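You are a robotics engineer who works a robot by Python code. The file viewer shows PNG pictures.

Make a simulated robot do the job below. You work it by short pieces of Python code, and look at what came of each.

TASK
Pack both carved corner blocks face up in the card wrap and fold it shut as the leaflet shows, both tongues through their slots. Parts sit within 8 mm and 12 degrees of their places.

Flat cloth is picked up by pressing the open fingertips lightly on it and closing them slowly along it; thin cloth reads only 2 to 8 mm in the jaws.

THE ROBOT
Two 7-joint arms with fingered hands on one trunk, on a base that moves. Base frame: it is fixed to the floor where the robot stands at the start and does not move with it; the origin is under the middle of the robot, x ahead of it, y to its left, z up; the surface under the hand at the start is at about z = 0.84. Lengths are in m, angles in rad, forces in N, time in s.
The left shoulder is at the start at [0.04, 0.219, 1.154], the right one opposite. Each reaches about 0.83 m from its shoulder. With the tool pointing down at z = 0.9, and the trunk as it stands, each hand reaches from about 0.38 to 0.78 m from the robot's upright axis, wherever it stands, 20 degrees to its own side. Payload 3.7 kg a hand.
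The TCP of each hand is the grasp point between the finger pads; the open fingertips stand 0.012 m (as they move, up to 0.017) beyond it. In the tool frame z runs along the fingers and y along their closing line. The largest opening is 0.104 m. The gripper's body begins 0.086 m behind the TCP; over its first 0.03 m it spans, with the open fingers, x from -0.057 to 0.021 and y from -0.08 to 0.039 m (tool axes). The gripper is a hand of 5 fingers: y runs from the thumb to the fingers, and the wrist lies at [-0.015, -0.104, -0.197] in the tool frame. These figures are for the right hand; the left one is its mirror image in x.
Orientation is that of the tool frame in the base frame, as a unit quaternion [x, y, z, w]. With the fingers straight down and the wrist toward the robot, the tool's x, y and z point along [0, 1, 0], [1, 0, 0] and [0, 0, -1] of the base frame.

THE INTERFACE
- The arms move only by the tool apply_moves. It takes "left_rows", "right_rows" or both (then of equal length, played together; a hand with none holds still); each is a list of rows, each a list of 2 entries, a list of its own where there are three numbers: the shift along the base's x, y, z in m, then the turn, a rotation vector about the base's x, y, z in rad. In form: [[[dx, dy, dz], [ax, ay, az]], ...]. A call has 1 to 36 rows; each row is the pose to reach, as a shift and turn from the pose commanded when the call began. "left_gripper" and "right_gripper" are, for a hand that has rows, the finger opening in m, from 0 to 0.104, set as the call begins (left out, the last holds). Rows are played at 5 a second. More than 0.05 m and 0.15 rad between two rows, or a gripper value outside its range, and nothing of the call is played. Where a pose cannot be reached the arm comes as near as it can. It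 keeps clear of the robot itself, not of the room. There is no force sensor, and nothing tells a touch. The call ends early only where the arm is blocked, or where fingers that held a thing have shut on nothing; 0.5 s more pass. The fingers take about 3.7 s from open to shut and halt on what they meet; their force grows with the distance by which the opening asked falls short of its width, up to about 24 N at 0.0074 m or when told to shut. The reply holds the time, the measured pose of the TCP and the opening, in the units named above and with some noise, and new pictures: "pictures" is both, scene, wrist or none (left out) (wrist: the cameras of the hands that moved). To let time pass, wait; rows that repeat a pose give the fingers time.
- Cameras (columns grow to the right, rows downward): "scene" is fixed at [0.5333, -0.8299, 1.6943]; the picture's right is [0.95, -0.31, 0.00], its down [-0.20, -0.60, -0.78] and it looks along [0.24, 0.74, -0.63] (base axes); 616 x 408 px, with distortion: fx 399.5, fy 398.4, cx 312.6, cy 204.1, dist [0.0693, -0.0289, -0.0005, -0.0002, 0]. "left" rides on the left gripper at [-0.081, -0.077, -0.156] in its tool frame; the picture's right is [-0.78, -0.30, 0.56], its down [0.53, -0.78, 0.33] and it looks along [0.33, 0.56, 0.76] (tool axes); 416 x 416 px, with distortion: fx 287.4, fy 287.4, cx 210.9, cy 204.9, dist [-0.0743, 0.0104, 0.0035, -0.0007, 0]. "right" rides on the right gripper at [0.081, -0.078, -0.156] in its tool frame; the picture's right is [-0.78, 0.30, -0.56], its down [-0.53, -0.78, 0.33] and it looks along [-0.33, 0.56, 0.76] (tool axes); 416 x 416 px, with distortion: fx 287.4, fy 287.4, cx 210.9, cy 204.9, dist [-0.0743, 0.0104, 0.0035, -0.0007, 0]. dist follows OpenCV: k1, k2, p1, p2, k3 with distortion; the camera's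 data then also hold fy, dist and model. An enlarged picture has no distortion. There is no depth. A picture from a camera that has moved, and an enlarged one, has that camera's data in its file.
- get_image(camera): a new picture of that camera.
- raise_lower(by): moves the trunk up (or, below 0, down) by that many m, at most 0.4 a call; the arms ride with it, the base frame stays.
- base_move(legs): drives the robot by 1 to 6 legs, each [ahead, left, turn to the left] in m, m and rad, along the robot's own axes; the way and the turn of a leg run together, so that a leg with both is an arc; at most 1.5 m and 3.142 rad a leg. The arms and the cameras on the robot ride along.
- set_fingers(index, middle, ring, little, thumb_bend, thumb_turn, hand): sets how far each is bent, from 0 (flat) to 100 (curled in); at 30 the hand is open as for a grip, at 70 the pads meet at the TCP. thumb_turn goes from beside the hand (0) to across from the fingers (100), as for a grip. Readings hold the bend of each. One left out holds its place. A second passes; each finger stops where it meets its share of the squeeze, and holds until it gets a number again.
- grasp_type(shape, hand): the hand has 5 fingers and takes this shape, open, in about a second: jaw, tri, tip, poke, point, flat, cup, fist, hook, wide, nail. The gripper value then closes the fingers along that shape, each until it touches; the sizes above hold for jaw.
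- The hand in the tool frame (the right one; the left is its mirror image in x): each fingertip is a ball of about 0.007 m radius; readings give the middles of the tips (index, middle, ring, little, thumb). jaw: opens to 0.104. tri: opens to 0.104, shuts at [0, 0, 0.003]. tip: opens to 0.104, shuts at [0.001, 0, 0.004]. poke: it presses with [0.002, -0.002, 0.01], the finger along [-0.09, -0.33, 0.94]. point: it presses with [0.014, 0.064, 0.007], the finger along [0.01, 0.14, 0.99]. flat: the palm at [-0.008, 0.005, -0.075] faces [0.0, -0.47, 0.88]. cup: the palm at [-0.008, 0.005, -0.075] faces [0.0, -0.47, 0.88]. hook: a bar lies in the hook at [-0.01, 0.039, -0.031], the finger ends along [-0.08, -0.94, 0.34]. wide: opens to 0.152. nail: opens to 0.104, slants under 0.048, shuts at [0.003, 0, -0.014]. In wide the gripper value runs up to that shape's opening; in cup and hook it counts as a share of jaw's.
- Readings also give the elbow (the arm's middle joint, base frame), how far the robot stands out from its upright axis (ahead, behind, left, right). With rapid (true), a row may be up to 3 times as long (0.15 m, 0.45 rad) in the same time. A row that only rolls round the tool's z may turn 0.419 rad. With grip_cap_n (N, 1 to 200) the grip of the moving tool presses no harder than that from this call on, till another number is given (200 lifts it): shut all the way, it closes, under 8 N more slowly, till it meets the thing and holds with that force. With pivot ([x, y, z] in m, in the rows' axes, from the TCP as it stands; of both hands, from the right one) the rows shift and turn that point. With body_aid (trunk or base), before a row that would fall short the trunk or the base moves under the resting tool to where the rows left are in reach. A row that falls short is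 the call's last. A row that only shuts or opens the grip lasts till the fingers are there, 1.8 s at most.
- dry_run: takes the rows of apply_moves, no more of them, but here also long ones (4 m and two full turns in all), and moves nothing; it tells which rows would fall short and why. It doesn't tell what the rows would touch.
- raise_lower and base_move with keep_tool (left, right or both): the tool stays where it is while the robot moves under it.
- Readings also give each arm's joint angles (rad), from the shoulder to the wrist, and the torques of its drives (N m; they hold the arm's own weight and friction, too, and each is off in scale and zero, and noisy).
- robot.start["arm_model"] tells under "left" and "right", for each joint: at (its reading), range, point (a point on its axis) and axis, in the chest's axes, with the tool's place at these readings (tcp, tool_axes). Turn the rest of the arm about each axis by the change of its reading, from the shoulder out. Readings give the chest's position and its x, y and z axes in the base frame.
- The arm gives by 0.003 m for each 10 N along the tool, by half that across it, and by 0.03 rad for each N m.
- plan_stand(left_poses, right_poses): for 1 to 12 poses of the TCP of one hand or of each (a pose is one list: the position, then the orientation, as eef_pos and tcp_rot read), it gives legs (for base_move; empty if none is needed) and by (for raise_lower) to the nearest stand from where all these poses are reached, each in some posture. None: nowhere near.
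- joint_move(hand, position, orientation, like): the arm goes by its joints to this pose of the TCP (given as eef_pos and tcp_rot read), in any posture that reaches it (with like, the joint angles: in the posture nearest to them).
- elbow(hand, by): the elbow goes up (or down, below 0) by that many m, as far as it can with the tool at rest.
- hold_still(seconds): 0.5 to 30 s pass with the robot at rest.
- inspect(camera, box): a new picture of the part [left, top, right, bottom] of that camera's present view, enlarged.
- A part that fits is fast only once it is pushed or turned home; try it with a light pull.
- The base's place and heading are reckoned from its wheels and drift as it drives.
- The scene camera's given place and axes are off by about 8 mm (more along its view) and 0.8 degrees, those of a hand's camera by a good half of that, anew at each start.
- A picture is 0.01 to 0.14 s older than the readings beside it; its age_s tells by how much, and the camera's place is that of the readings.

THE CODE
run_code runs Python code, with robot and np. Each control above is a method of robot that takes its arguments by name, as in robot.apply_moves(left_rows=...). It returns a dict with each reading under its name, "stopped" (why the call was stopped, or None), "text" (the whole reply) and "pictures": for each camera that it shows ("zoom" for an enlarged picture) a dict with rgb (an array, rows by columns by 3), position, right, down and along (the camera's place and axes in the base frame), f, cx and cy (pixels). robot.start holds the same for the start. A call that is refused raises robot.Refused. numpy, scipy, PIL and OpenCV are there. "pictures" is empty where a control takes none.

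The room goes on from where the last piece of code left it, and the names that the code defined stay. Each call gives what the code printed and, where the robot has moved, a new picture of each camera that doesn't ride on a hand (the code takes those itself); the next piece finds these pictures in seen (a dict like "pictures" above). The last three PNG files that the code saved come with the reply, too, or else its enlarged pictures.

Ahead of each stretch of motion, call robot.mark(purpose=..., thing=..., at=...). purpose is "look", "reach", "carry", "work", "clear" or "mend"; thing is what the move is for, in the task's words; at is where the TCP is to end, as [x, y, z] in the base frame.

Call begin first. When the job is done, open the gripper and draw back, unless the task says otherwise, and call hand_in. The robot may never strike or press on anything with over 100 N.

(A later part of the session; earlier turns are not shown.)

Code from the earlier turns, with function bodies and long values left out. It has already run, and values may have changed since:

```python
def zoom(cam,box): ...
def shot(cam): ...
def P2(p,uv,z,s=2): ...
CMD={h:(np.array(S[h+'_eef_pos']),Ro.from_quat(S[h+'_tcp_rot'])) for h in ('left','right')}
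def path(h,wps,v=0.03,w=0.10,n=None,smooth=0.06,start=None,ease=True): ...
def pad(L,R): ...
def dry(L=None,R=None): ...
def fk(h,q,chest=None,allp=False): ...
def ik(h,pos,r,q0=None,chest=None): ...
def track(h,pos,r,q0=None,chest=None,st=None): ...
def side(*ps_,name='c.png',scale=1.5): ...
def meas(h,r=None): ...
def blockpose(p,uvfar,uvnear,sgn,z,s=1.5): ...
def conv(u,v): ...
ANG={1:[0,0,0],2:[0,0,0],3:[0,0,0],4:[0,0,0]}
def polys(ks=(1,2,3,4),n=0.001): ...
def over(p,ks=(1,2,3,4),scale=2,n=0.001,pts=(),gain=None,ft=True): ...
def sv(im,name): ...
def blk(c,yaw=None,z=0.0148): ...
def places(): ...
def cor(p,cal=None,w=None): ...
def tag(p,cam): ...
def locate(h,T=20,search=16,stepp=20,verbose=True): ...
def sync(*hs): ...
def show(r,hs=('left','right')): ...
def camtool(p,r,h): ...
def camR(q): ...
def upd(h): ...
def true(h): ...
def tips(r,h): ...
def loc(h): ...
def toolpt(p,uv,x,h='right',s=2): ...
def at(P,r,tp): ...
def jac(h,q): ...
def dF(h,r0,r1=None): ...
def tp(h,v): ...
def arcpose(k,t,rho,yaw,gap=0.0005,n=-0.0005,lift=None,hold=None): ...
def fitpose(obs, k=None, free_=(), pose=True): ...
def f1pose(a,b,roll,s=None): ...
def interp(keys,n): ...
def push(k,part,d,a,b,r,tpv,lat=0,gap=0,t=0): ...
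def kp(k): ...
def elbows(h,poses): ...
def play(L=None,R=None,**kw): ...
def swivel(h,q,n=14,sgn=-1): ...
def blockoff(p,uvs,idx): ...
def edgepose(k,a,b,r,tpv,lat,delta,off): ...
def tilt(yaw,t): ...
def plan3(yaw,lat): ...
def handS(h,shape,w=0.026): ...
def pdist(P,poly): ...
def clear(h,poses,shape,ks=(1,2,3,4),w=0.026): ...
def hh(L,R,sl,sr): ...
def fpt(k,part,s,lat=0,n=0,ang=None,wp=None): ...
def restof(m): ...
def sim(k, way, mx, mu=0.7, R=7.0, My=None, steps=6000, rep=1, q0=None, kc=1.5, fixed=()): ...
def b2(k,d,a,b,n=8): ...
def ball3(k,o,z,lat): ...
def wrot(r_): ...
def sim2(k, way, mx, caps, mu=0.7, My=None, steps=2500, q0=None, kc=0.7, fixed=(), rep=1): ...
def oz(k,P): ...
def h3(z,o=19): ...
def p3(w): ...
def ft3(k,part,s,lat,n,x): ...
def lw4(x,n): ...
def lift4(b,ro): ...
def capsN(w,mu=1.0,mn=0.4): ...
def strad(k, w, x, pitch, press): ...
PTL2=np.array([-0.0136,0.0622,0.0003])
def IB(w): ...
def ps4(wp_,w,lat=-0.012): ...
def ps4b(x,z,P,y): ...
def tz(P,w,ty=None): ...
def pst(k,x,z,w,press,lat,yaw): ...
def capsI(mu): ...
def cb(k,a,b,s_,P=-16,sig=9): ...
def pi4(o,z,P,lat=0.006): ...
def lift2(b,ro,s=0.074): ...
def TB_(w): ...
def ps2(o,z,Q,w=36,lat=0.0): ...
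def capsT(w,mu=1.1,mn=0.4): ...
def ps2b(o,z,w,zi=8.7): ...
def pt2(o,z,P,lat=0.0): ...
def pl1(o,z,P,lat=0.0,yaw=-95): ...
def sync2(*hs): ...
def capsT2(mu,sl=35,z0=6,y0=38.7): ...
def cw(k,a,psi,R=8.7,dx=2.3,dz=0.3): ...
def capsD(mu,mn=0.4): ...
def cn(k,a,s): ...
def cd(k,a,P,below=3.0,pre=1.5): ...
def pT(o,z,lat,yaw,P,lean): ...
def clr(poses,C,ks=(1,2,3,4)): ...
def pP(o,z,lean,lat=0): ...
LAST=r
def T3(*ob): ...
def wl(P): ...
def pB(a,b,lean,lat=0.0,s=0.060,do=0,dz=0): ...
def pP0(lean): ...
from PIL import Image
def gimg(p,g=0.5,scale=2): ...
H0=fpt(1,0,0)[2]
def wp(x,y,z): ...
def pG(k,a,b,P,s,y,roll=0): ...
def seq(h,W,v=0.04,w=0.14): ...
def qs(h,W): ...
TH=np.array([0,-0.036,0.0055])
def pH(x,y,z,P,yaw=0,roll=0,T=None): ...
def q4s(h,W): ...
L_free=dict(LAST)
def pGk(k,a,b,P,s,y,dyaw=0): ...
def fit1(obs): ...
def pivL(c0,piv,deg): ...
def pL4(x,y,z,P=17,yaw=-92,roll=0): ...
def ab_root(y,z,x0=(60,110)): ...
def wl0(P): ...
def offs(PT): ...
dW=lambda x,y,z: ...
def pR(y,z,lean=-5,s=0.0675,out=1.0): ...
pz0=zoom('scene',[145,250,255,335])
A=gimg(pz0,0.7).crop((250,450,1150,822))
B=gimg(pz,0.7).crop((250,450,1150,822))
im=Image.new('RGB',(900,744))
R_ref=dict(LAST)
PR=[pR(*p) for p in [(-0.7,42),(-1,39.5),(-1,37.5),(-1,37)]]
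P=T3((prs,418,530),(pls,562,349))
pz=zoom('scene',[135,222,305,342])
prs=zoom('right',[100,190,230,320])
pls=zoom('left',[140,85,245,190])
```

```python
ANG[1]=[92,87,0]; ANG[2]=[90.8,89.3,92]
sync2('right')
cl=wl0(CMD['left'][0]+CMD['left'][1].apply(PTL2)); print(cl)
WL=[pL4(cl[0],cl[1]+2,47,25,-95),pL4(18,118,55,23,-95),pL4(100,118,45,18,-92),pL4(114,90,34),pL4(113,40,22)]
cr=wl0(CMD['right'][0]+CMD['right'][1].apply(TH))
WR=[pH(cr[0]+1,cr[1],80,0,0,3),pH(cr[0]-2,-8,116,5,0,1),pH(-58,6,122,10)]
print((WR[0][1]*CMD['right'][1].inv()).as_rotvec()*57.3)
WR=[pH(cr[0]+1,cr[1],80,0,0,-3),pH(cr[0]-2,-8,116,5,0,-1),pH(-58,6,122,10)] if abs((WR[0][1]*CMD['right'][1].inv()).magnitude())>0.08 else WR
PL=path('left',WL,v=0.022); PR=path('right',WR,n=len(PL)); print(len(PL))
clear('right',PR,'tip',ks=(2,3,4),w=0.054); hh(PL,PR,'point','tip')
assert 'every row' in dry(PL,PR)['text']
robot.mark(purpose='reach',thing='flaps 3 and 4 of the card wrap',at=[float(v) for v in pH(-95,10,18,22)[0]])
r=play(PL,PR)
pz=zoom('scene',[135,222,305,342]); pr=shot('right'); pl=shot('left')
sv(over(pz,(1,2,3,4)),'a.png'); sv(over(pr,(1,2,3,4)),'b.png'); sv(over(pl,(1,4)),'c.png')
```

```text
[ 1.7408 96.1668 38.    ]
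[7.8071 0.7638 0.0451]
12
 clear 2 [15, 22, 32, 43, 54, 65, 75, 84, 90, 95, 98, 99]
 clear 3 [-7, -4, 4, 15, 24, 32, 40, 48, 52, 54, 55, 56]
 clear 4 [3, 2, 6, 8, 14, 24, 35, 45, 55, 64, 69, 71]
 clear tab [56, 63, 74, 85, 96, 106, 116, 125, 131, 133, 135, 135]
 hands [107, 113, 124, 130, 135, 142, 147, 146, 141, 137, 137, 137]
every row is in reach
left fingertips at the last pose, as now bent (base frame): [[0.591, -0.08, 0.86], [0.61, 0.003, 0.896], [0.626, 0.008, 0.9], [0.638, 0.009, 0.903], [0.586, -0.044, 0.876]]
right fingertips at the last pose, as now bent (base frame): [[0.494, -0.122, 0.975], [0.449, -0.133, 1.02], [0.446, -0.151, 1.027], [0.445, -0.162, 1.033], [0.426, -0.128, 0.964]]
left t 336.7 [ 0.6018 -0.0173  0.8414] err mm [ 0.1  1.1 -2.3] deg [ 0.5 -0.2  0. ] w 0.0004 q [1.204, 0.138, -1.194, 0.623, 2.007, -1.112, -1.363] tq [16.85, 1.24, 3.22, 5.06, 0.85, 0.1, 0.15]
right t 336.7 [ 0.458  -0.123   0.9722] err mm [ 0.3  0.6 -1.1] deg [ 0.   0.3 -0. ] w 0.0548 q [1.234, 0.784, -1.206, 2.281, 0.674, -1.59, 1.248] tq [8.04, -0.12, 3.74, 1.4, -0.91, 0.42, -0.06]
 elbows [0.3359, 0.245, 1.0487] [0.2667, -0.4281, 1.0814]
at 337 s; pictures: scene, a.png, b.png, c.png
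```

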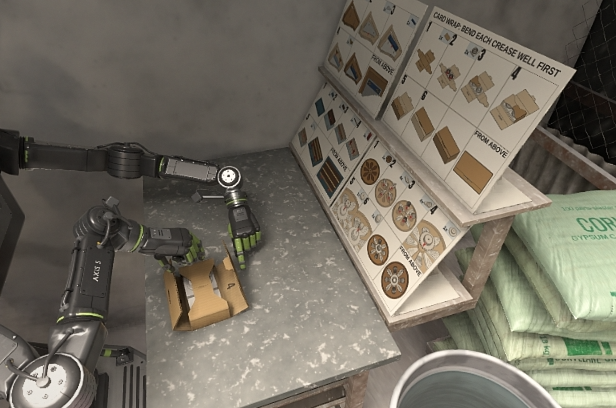

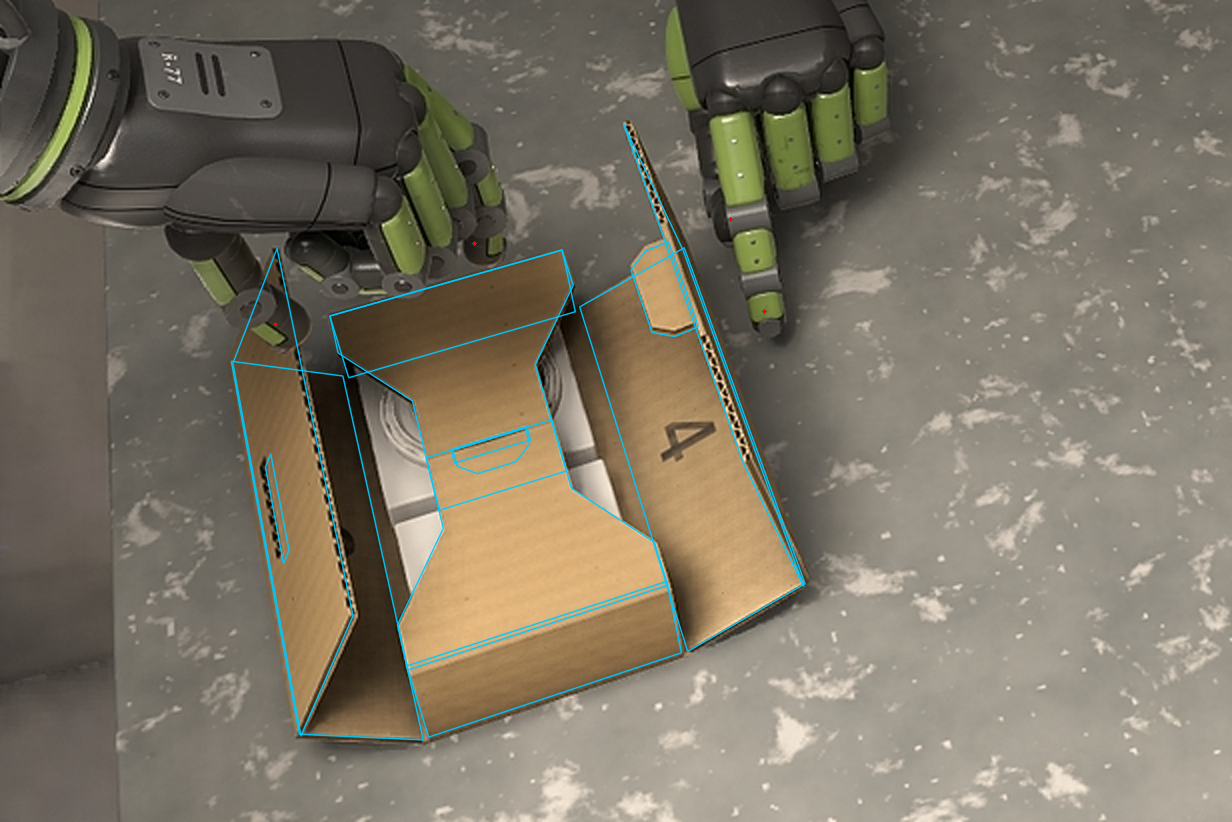

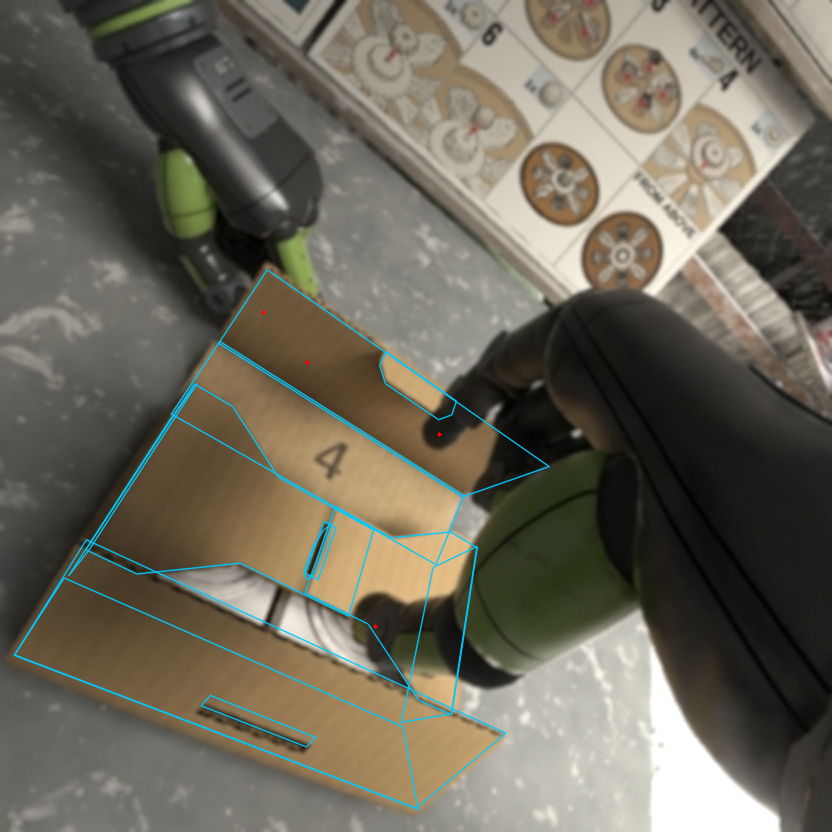

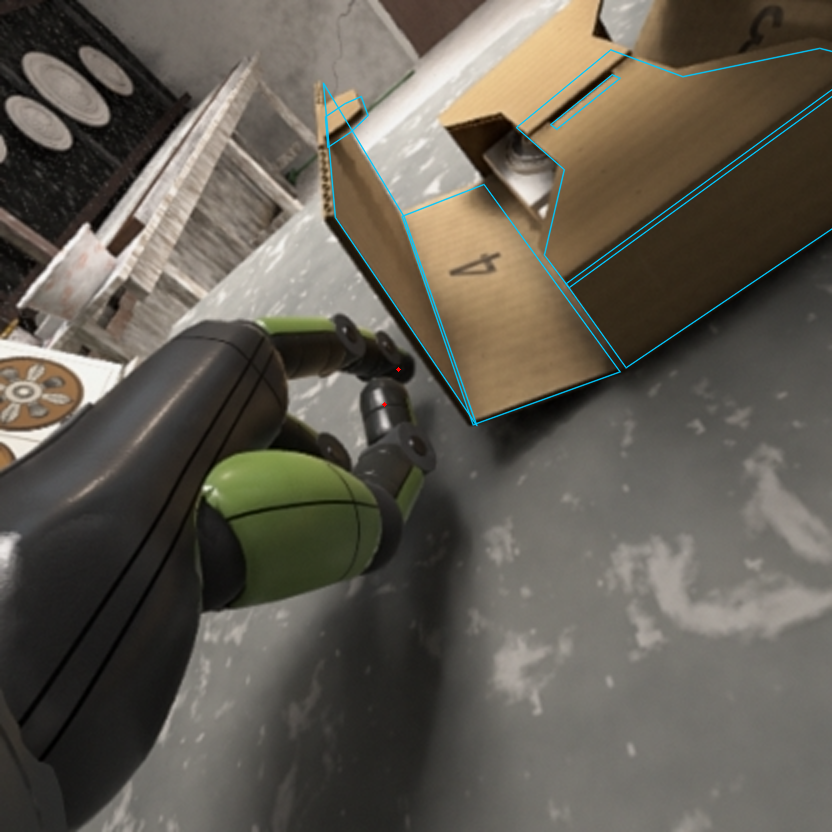

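```python
pz3=zoom('scene',[176,268,236,314]); prs=zoom('right',[90,260,200,370]); pls=zoom('left',[220,45,300,125])
gimg(pz3,1.0).save('a.png'); gimg(prs,0.7).save('b.png'); gimg(pls,0.6).save('c.png')
```

```text
at 337 s; pictures: a.png, b.png, c.png
```

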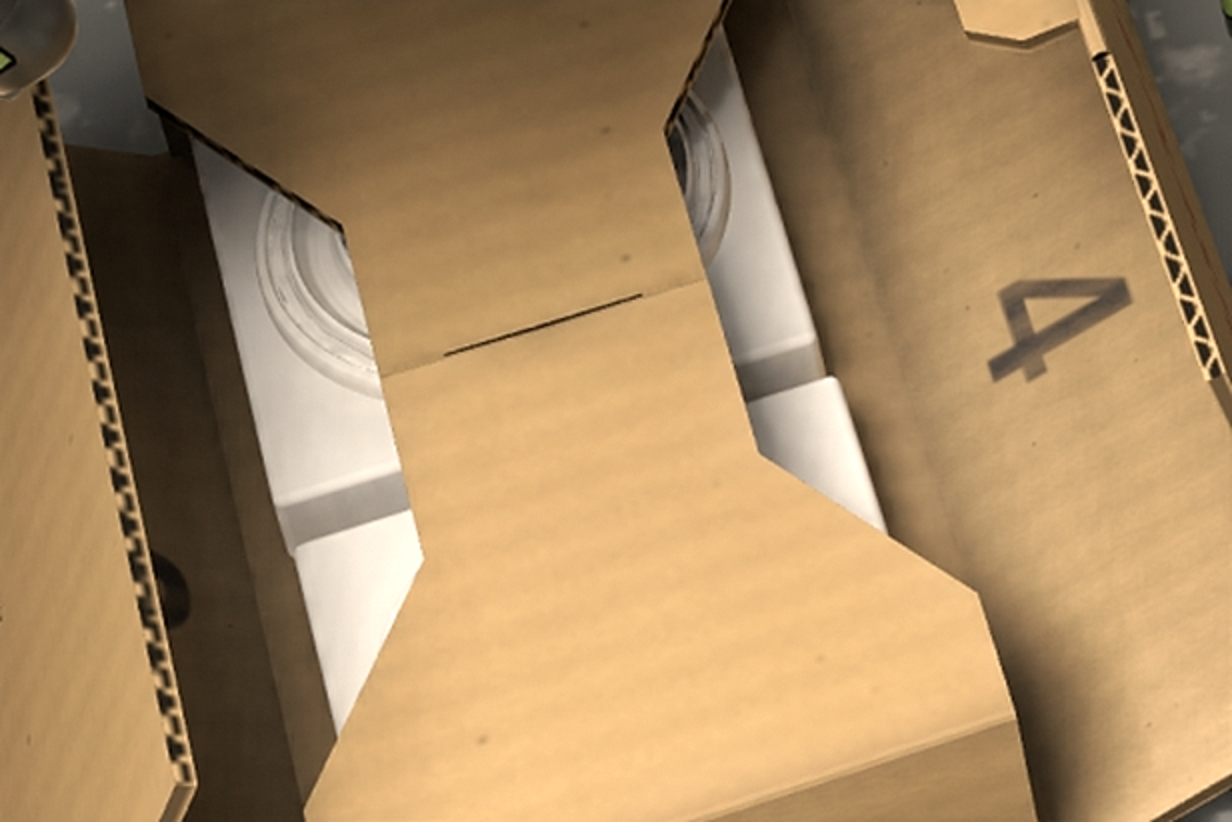

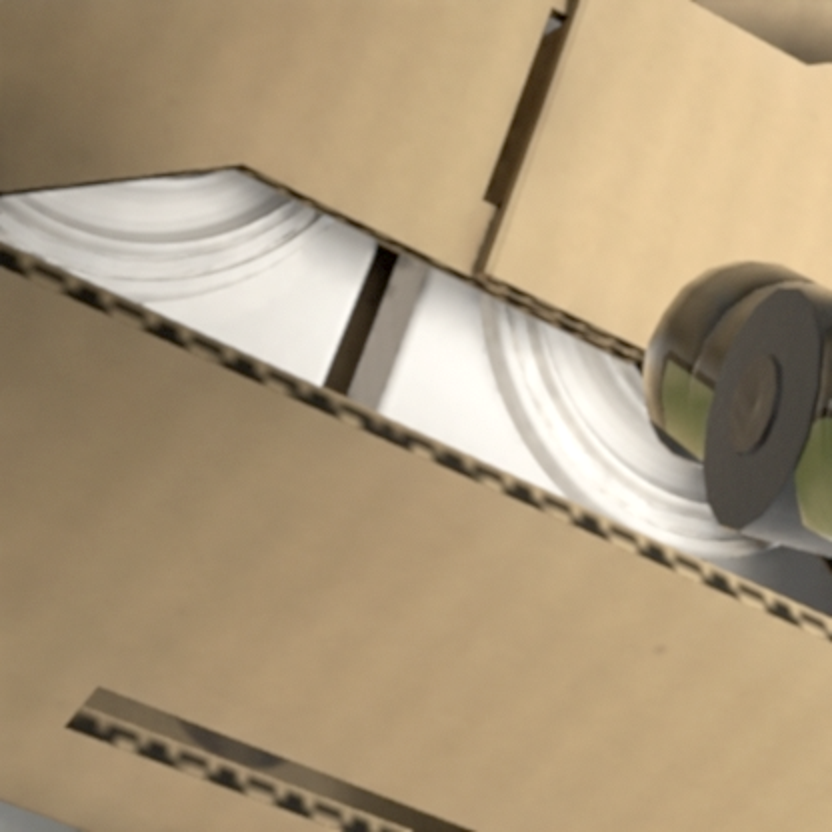

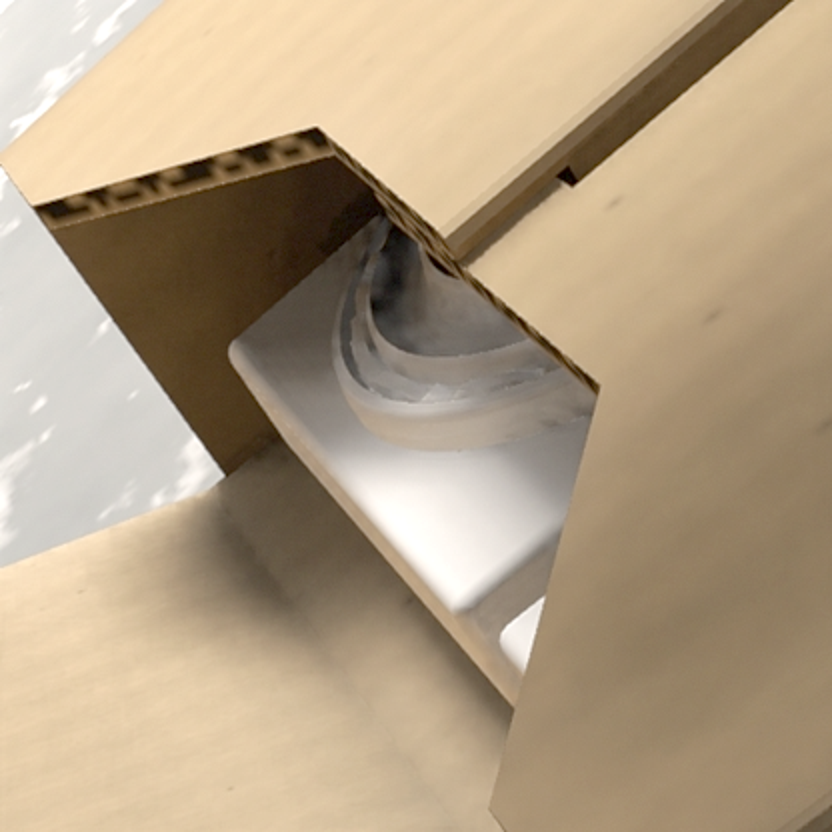

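```python
for nm,uv in [('L -x near',(277,510)),('L +x near',(814,340)),('L -x far',(190,143)),('L +x far',(722,27)),('R -x',(294,551)),('R +x',(835,377)),('R -x2',(335,737)),('R +x2',(888,530))]:
    print(nm,wl(P2(pz3,uv,H0+0.016)))
print('tri R+x',wl(T3((pz3,833,377),(pls,456,612))),'L+x',wl(T3((pz3,812,338),(pls,501,634))),'neck2',wl(T3((pz3,759,453),(pls,318,127))))
print('right cam gap',wl(P2(prs,(325,385),H0+0.016)),wl(P2(prs,(380,410),H0+0.016)))
r=robot.set_fingers(index=5,middle=5,ring=5,little=5,hand='right')
LAST.update({k:v for k,v in r.items() if k not in ('text','pictures')})
print(r['stopped'],r['right_bend'],r['right_fingertips'])
pz=zoom('scene',[115,202,305,342]); pr=shot('right'); pl=shot('left')
gimg(pz,0.9).save('a.png'); gimg(pr,0.7).save('b.png')
```

```text
L -x near [-40.8   2.6  16. ]
L +x near [36.3  3.5 16. ]
L -x far [-41.3  75.5  16. ]
L +x far [36.7 67.8 16. ]
R -x [-39.8  -5.5  16. ]
R +x [37.6 -4.3 16. ]
R -x2 [-39.9 -39.4  16. ]
R +x2 [ 38.4 -34.   16. ]
tri R+x [37.4 -4.1 15.8] L+x [36.  4. 16.] neck2 [ 23.4 -36.   43.2]
right cam gap [-34.4   5.3  16. ] [-34.4  -2.5  16. ]
None [13.0, 77.0, 80.0, 81.0, 50.0, 99.0] [[0.0089, 0.0811, -0.0089], [-0.0103, 0.0096, -0.0211], [-0.0273, 0.0025, -0.0299], [-0.0398, 0.0005, -0.0395], [-0.0001, -0.0351, 0.0029]]
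at 338 s; pictures: scene, a.png, b.png
```

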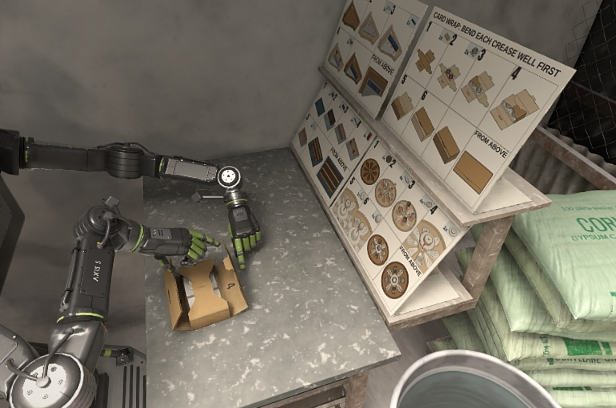

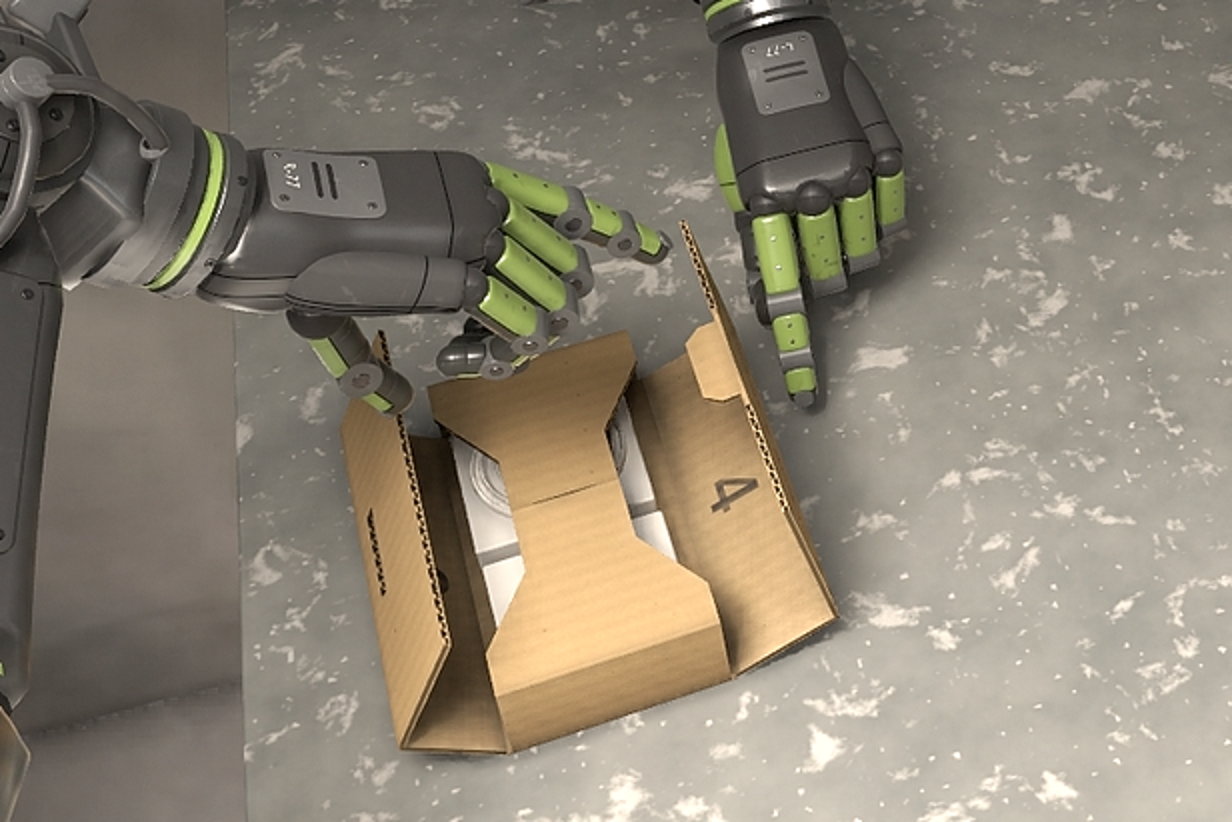

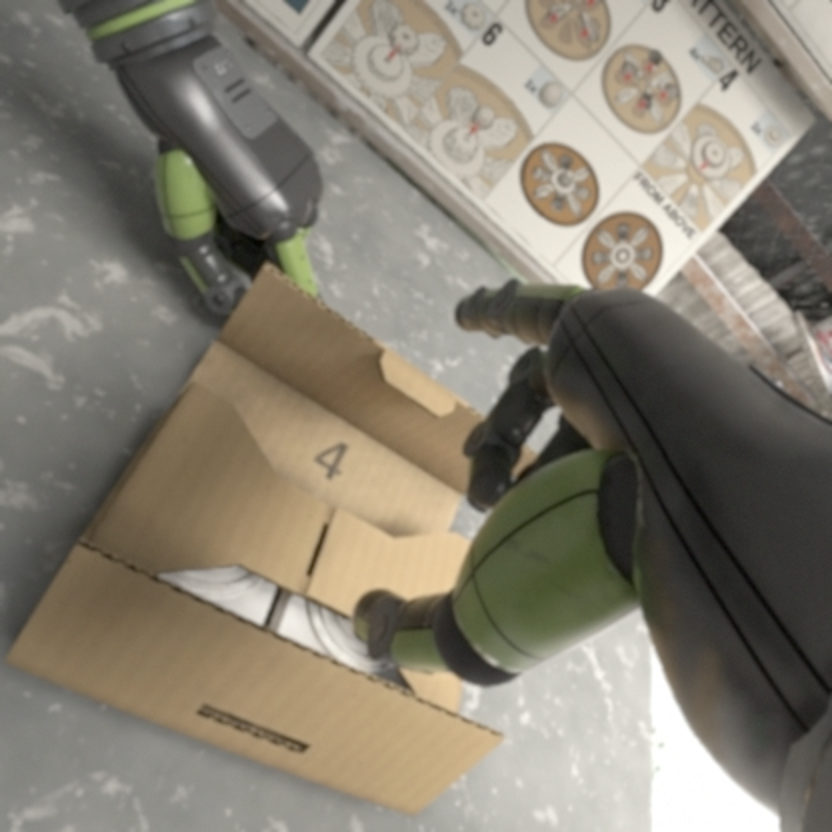

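```python
sync2('right')
TH=np.array([0,-0.035,0.0055])
WR=[pH(-85,10,116,12),pH(-102,10,88,15)]
PR=path('right',WR,n=7)
PL=path('left',[pL4(109,20,14),pL4(103.5,16,11.5)],n=7)
assert 'every row' in dry(PL,PR)['text']
r=play(PL,PR)
print(LAST['right_bend'],LAST['right_fingertips'])
pz=zoom('scene',[115,212,305,342]); pr=shot('right'); pls=zoom('left',[150,120,270,240])
gimg(pz,0.9).save('a.png'); gimg(pr,0.7).save('b.png'); sv(over(pls,(4,),gain=1.5),'c.png')
print(wl(np.array(tips(LAST,'left'))[0]),wl(np.array(tips(LAST,'left'))[4]))
```

```text
every row is in reach
left fingertips at the last pose, as now bent (base frame): [[0.583, -0.106, 0.849], [0.603, -0.022, 0.885], [0.619, -0.017, 0.889], [0.631, -0.015, 0.893], [0.579, -0.068, 0.866]]
right fingertips at the last pose, as now bent (base frame): [[0.489, -0.11, 0.972], [0.419, -0.135, 0.966], [0.411, -0.152, 0.973], [0.407, -0.165, 0.981], [0.381, -0.128, 0.931]]
left t 339.9 [ 0.5936 -0.0413  0.8312] err mm [-0.6  1.8 -2. ] deg [ 0.5 -0.2  0. ] w 0.0004 q [1.18, 0.098, -1.199, 0.627, 1.984, -1.068, -1.344] tq [15.84, 1.1, 2.88, 5.7, 0.74, 0.21, 0.18]
right t 339.9 [ 0.4097 -0.1247  0.9437] err mm [-1.7 -1.3  1.7] deg [-0.2 -0.2 -0.1] w 0.1136 q [1.119, 0.833, -1.319, 2.485, 0.4, -1.635, 1.388] tq [6.94, -0.04, 3.11, 1.94, -1.14, 0.22, -0.09]
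 elbows [0.3358, 0.23, 1.0401] [0.2466, -0.4396, 1.0589]
[5.0, 25.0, 32.0, 43.0, 49.0, 99.0] [[0.011, 0.0908, -0.0192], [-0.0096, 0.0681, -0.0049], [-0.0294, 0.0594, -0.0098], [-0.0445, 0.0476, -0.0246], [-0.0001, -0.0351, 0.0029]]
[102.8  17.2   9.8] [100.7  54.9  26.3]
at 340 s; pictures: scene, a.png, b.png, c.png
```

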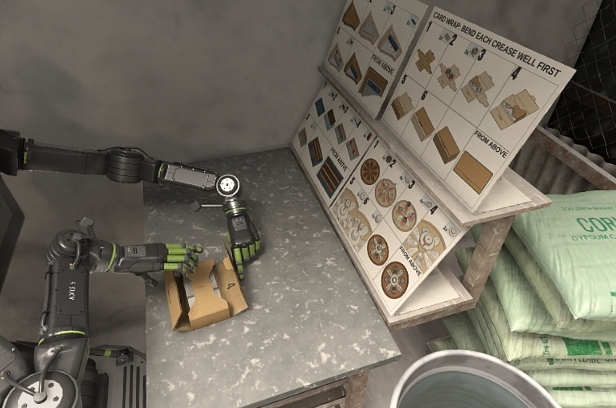

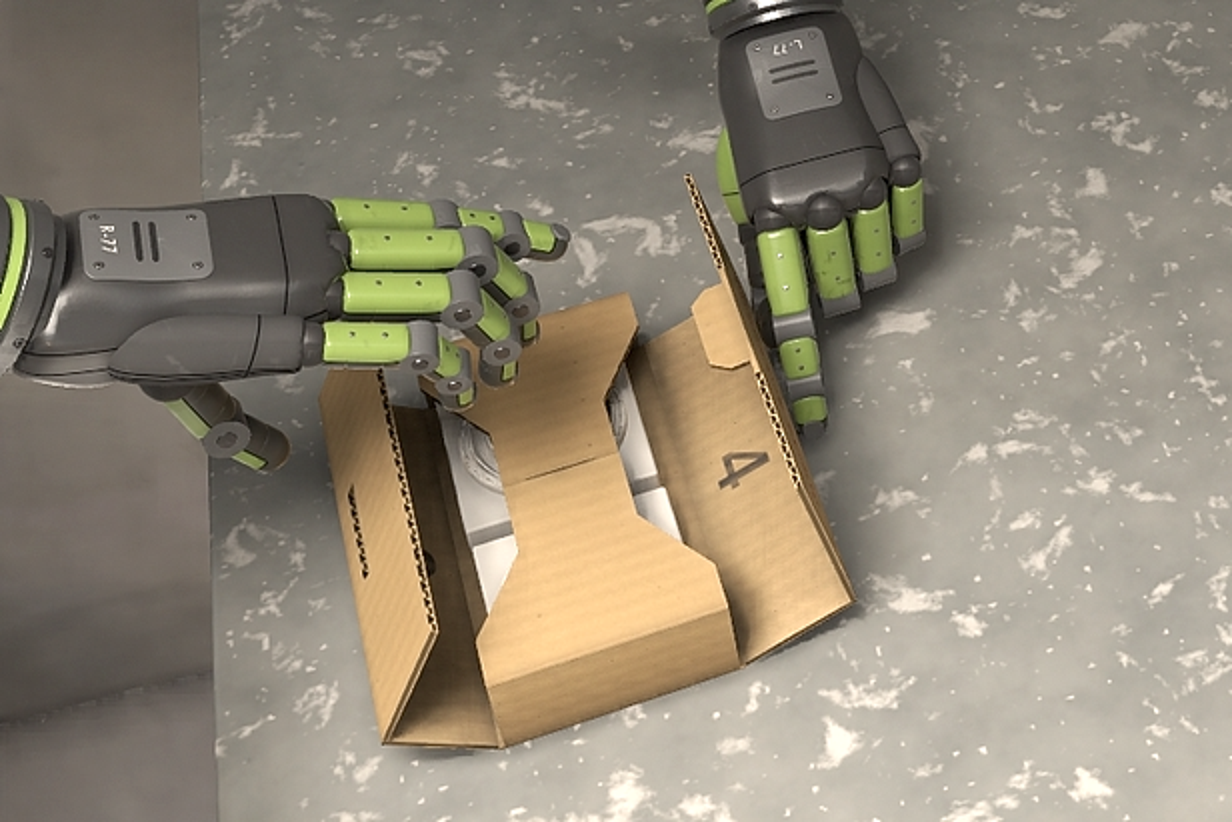

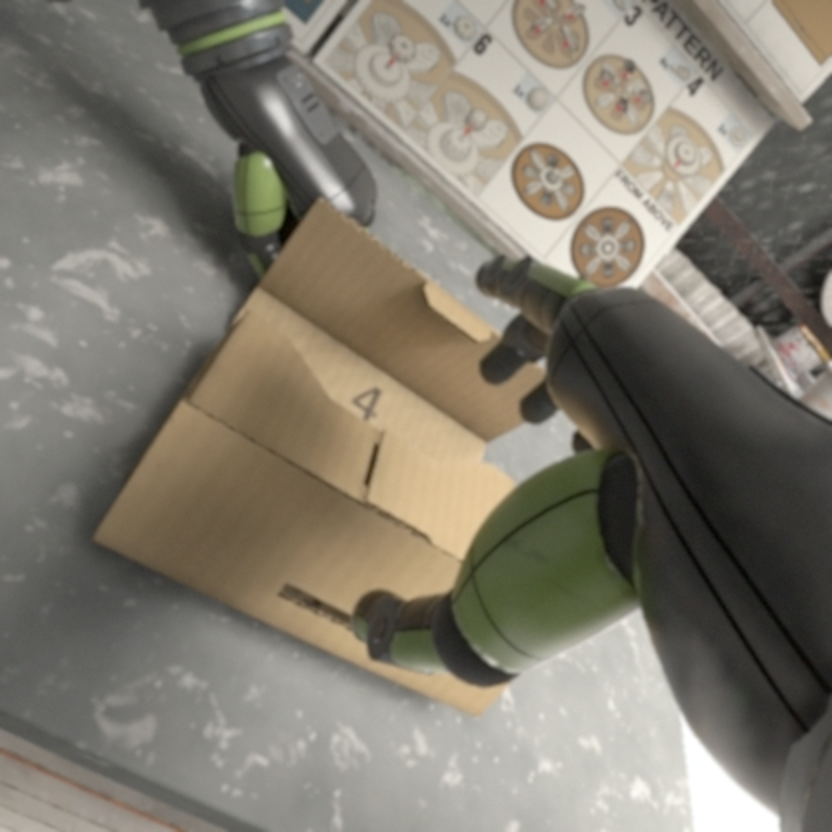

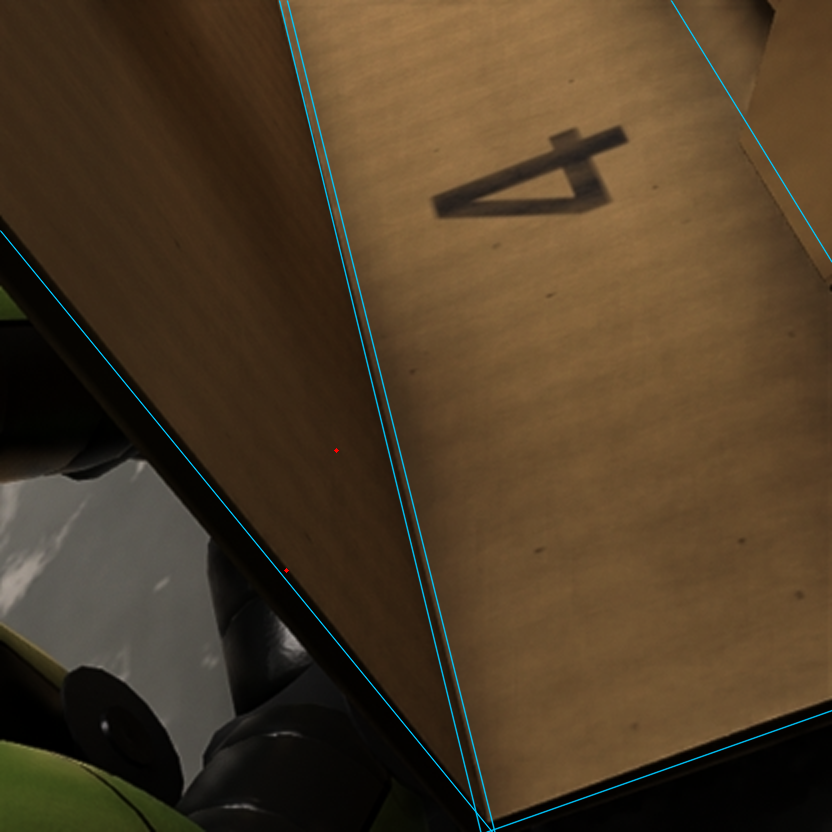

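```python
def th3(a,P,pre=0,y=13,dz=0):
    ar=np.radians(a); ox=5.2+2.5*np.clip((a-55)/25,0,1)
    return pH(-47.5-45*np.cos(ar)-1-ox+pre,y,45*np.sin(ar)-7.5+dz,P)
WR=[pH(-101,13,45,18),pH(-97,13,19,20)]
PR=path('right',WR,v=0.016)
arc=[th3(34.5,20,-2),th3(36,20.5,1,dz=0.5),th3(42,21.5,1.5,dz=0.7),th3(50,23,2,dz=0.7),th3(58,24,2.5,dz=0.7),th3(65,25,3,dz=0.7),th3(69,25.5,3,dz=0.7)]
PL=[CMD['left']]*len(PR)+[pL4(x,16,z) for x,z in [(102.5,12),(101,12.5),(100,12.7),(99,13),(98.3,13),(97.6,13),(97.3,13)]]
PR=PR+arc
assert 'every row' in dry(PL,PR)['text']
hh(PL[-1:],PR[-1:],'point','tip')
robot.mark(purpose='work',thing='flap 3 of the card wrap (fold it shut)',at=[float(v) for v in th3(90,28,3)[0]])
L_free=dict(LAST)
r=play(PL,PR)
ANG[3]=[69,82,0]
print(LAST['right_bend'],[wl(t) for t in tips(LAST,'right')],dF('left',L_free))
pz=zoom('scene',[125,222,305,342]); pr=shot('right'); pl=shot('left')
sv(over(pz,(1,2,3,4)),'a.png'); sv(over(pr,(3,4)),'b.png'); sv(over(pl,(3,4)),'c.png')
```

```text
every row is in reach
left fingertips at the last pose, as now bent (base frame): [[0.577, -0.107, 0.85], [0.597, -0.023, 0.887], [0.612, -0.018, 0.891], [0.624, -0.016, 0.894], [0.573, -0.069, 0.867]]
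right fingertips at the last pose, as now bent (base frame): [[0.517, -0.102, 0.952], [0.504, -0.125, 0.93], [0.495, -0.144, 0.93], [0.48, -0.162, 0.938], [0.414, -0.122, 0.878]]
 hands [104]
left t 342.8 [ 0.5905 -0.043   0.8333] err mm [ 2.5  0.6 -1.4] deg [ 0.4 -0.   0.3] w 0.0004 q [1.173, 0.124, -1.204, 0.689, 1.976, -1.051, -1.302] tq [14.14, -0.93, 2.12, 6.16, 0.86, -0.9, 0.2]
right t 342.8 [ 0.4401 -0.118   0.8954] err mm [-1.6 -0.1  0.5] deg [-0.2  0.1  0. ] w 0.1192 q [0.962, 0.829, -1.459, 2.379, -0.04, -1.473, 1.452] tq [7.21, 0.86, 3.84, 2.26, -1.8, 0.4, -0.02]
 elbows [0.3363, 0.2399, 1.038] [0.2313, -0.4388, 1.0254]
[5.0, 5.0, 5.0, 6.0, 53.0, 100.0] [array([ 33.2,  24.2, 112. ]), array([ 43.5,   3.4, 110.2]), array([ 33.8, -17.8, 113.2]), array([ 11.8, -37.6, 116.9]), array([-77. ,  12.3,  36.6])] [4.7 0.5 1.1]
at 343 s; pictures: scene, a.png, b.png, c.png
```

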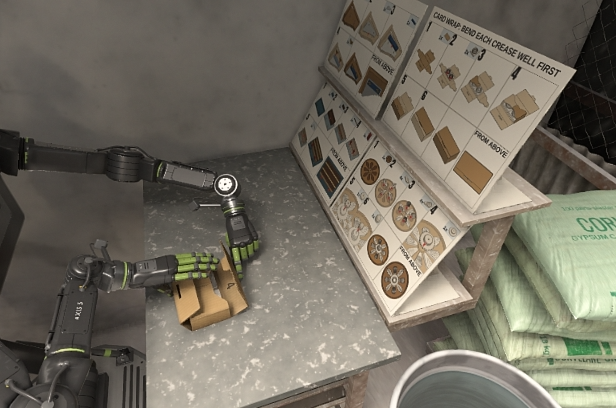

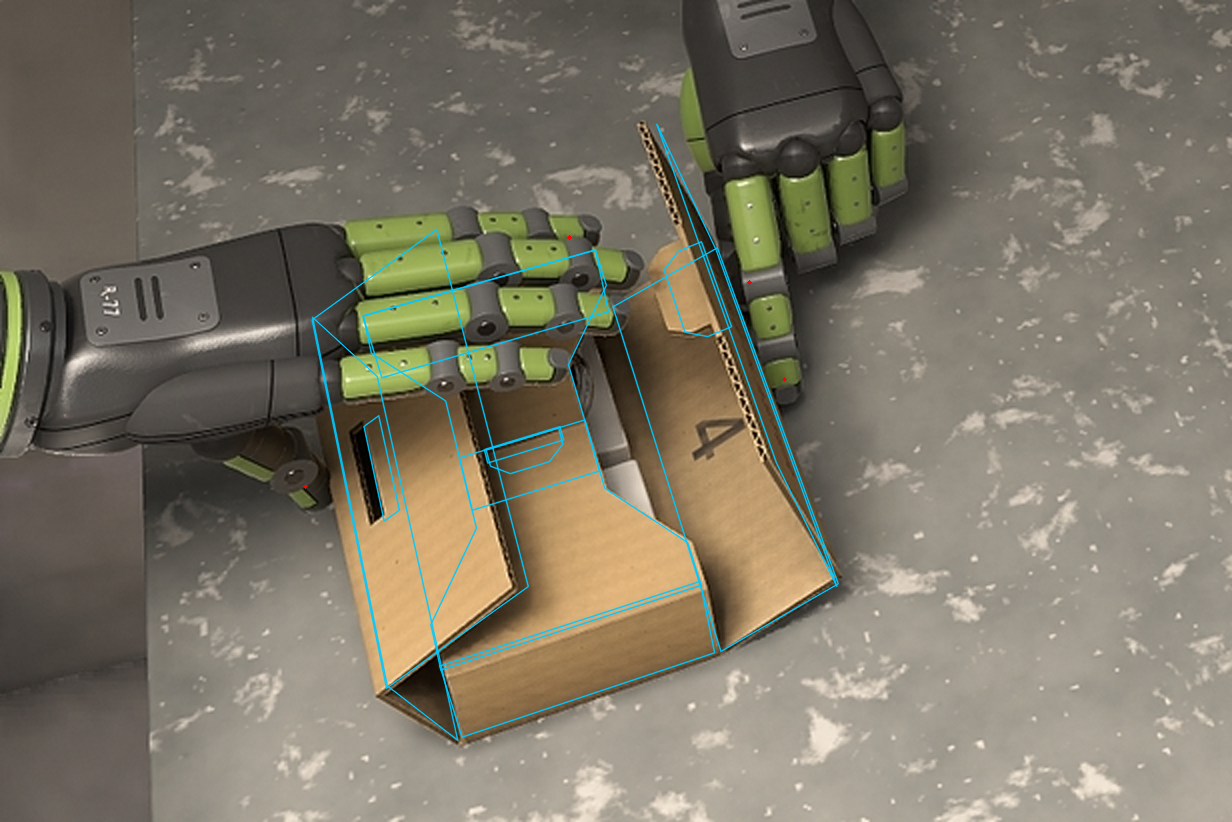

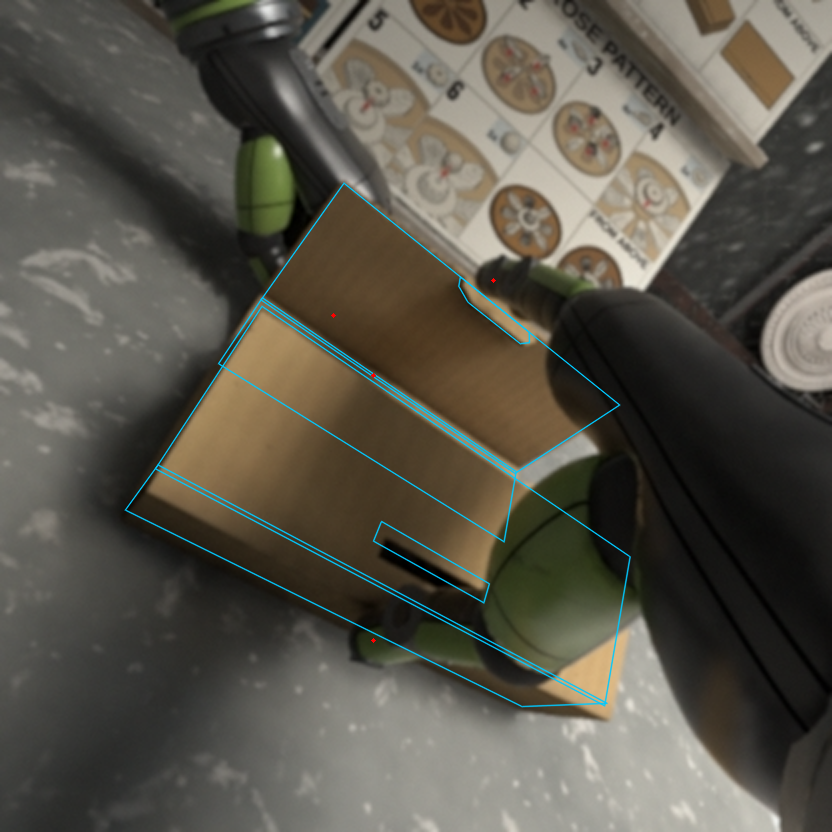

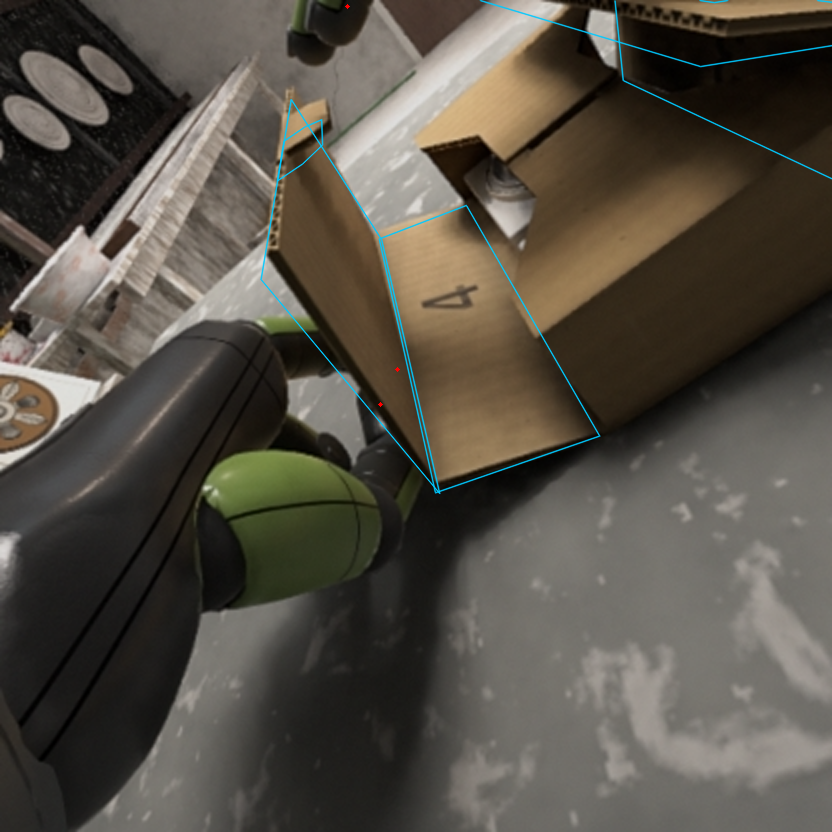

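```python
PR=[th3(66,26,8),th3(72,27,10),th3(79,28,10.5),th3(85,29,10.5),th3(90,30,10.5,dz=-0.5),th3(91,30,10.5,dz=-0.5)]
r=play(None,PR)
ANG[3]=[90,82,0]
print(LAST['right_bend'],[wl(t) for t in tips(LAST,'right')],dF('left',L_free),LAST['right_fingertips'][4])
pz=zoom('scene',[125,222,305,342]); pr=shot('right'); pl=shot('left')
sv(over(pz,(1,2,3,4)),'a.png'); sv(over(pr,(3,4)),'b.png'); sv(over(pl,(3,4)),'c.png')
```

```text
right t 344.5 [ 0.4616 -0.1168  0.9016] err mm [-1.7 -0.7  2.7] deg [-0.2  0.1 -0. ] w 0.1227 q [0.976, 0.82, -1.48, 2.327, -0.12, -1.424, 1.48] tq [7.06, 0.79, 3.72, 1.41, -1.96, 0.4, 0.03]
 elbows [0.3353, 0.2388, 1.0388] [0.2334, -0.4394, 1.0257]
[5.0, 5.0, 5.0, 6.0, 2.0, 100.0] [array([ 50.1,  23.6, 123.8]), array([ 60.5,   2.8, 122.8]), array([ 50.6, -18.4, 125.1]), array([ 28.3, -38.2, 127. ]), array([-56.6,  10.5,  39.1])] [6.1 0.7 1.5] [-0.0019, -0.0439, 0.0012]
at 344 s; pictures: scene, a.png, b.png, c.png
```

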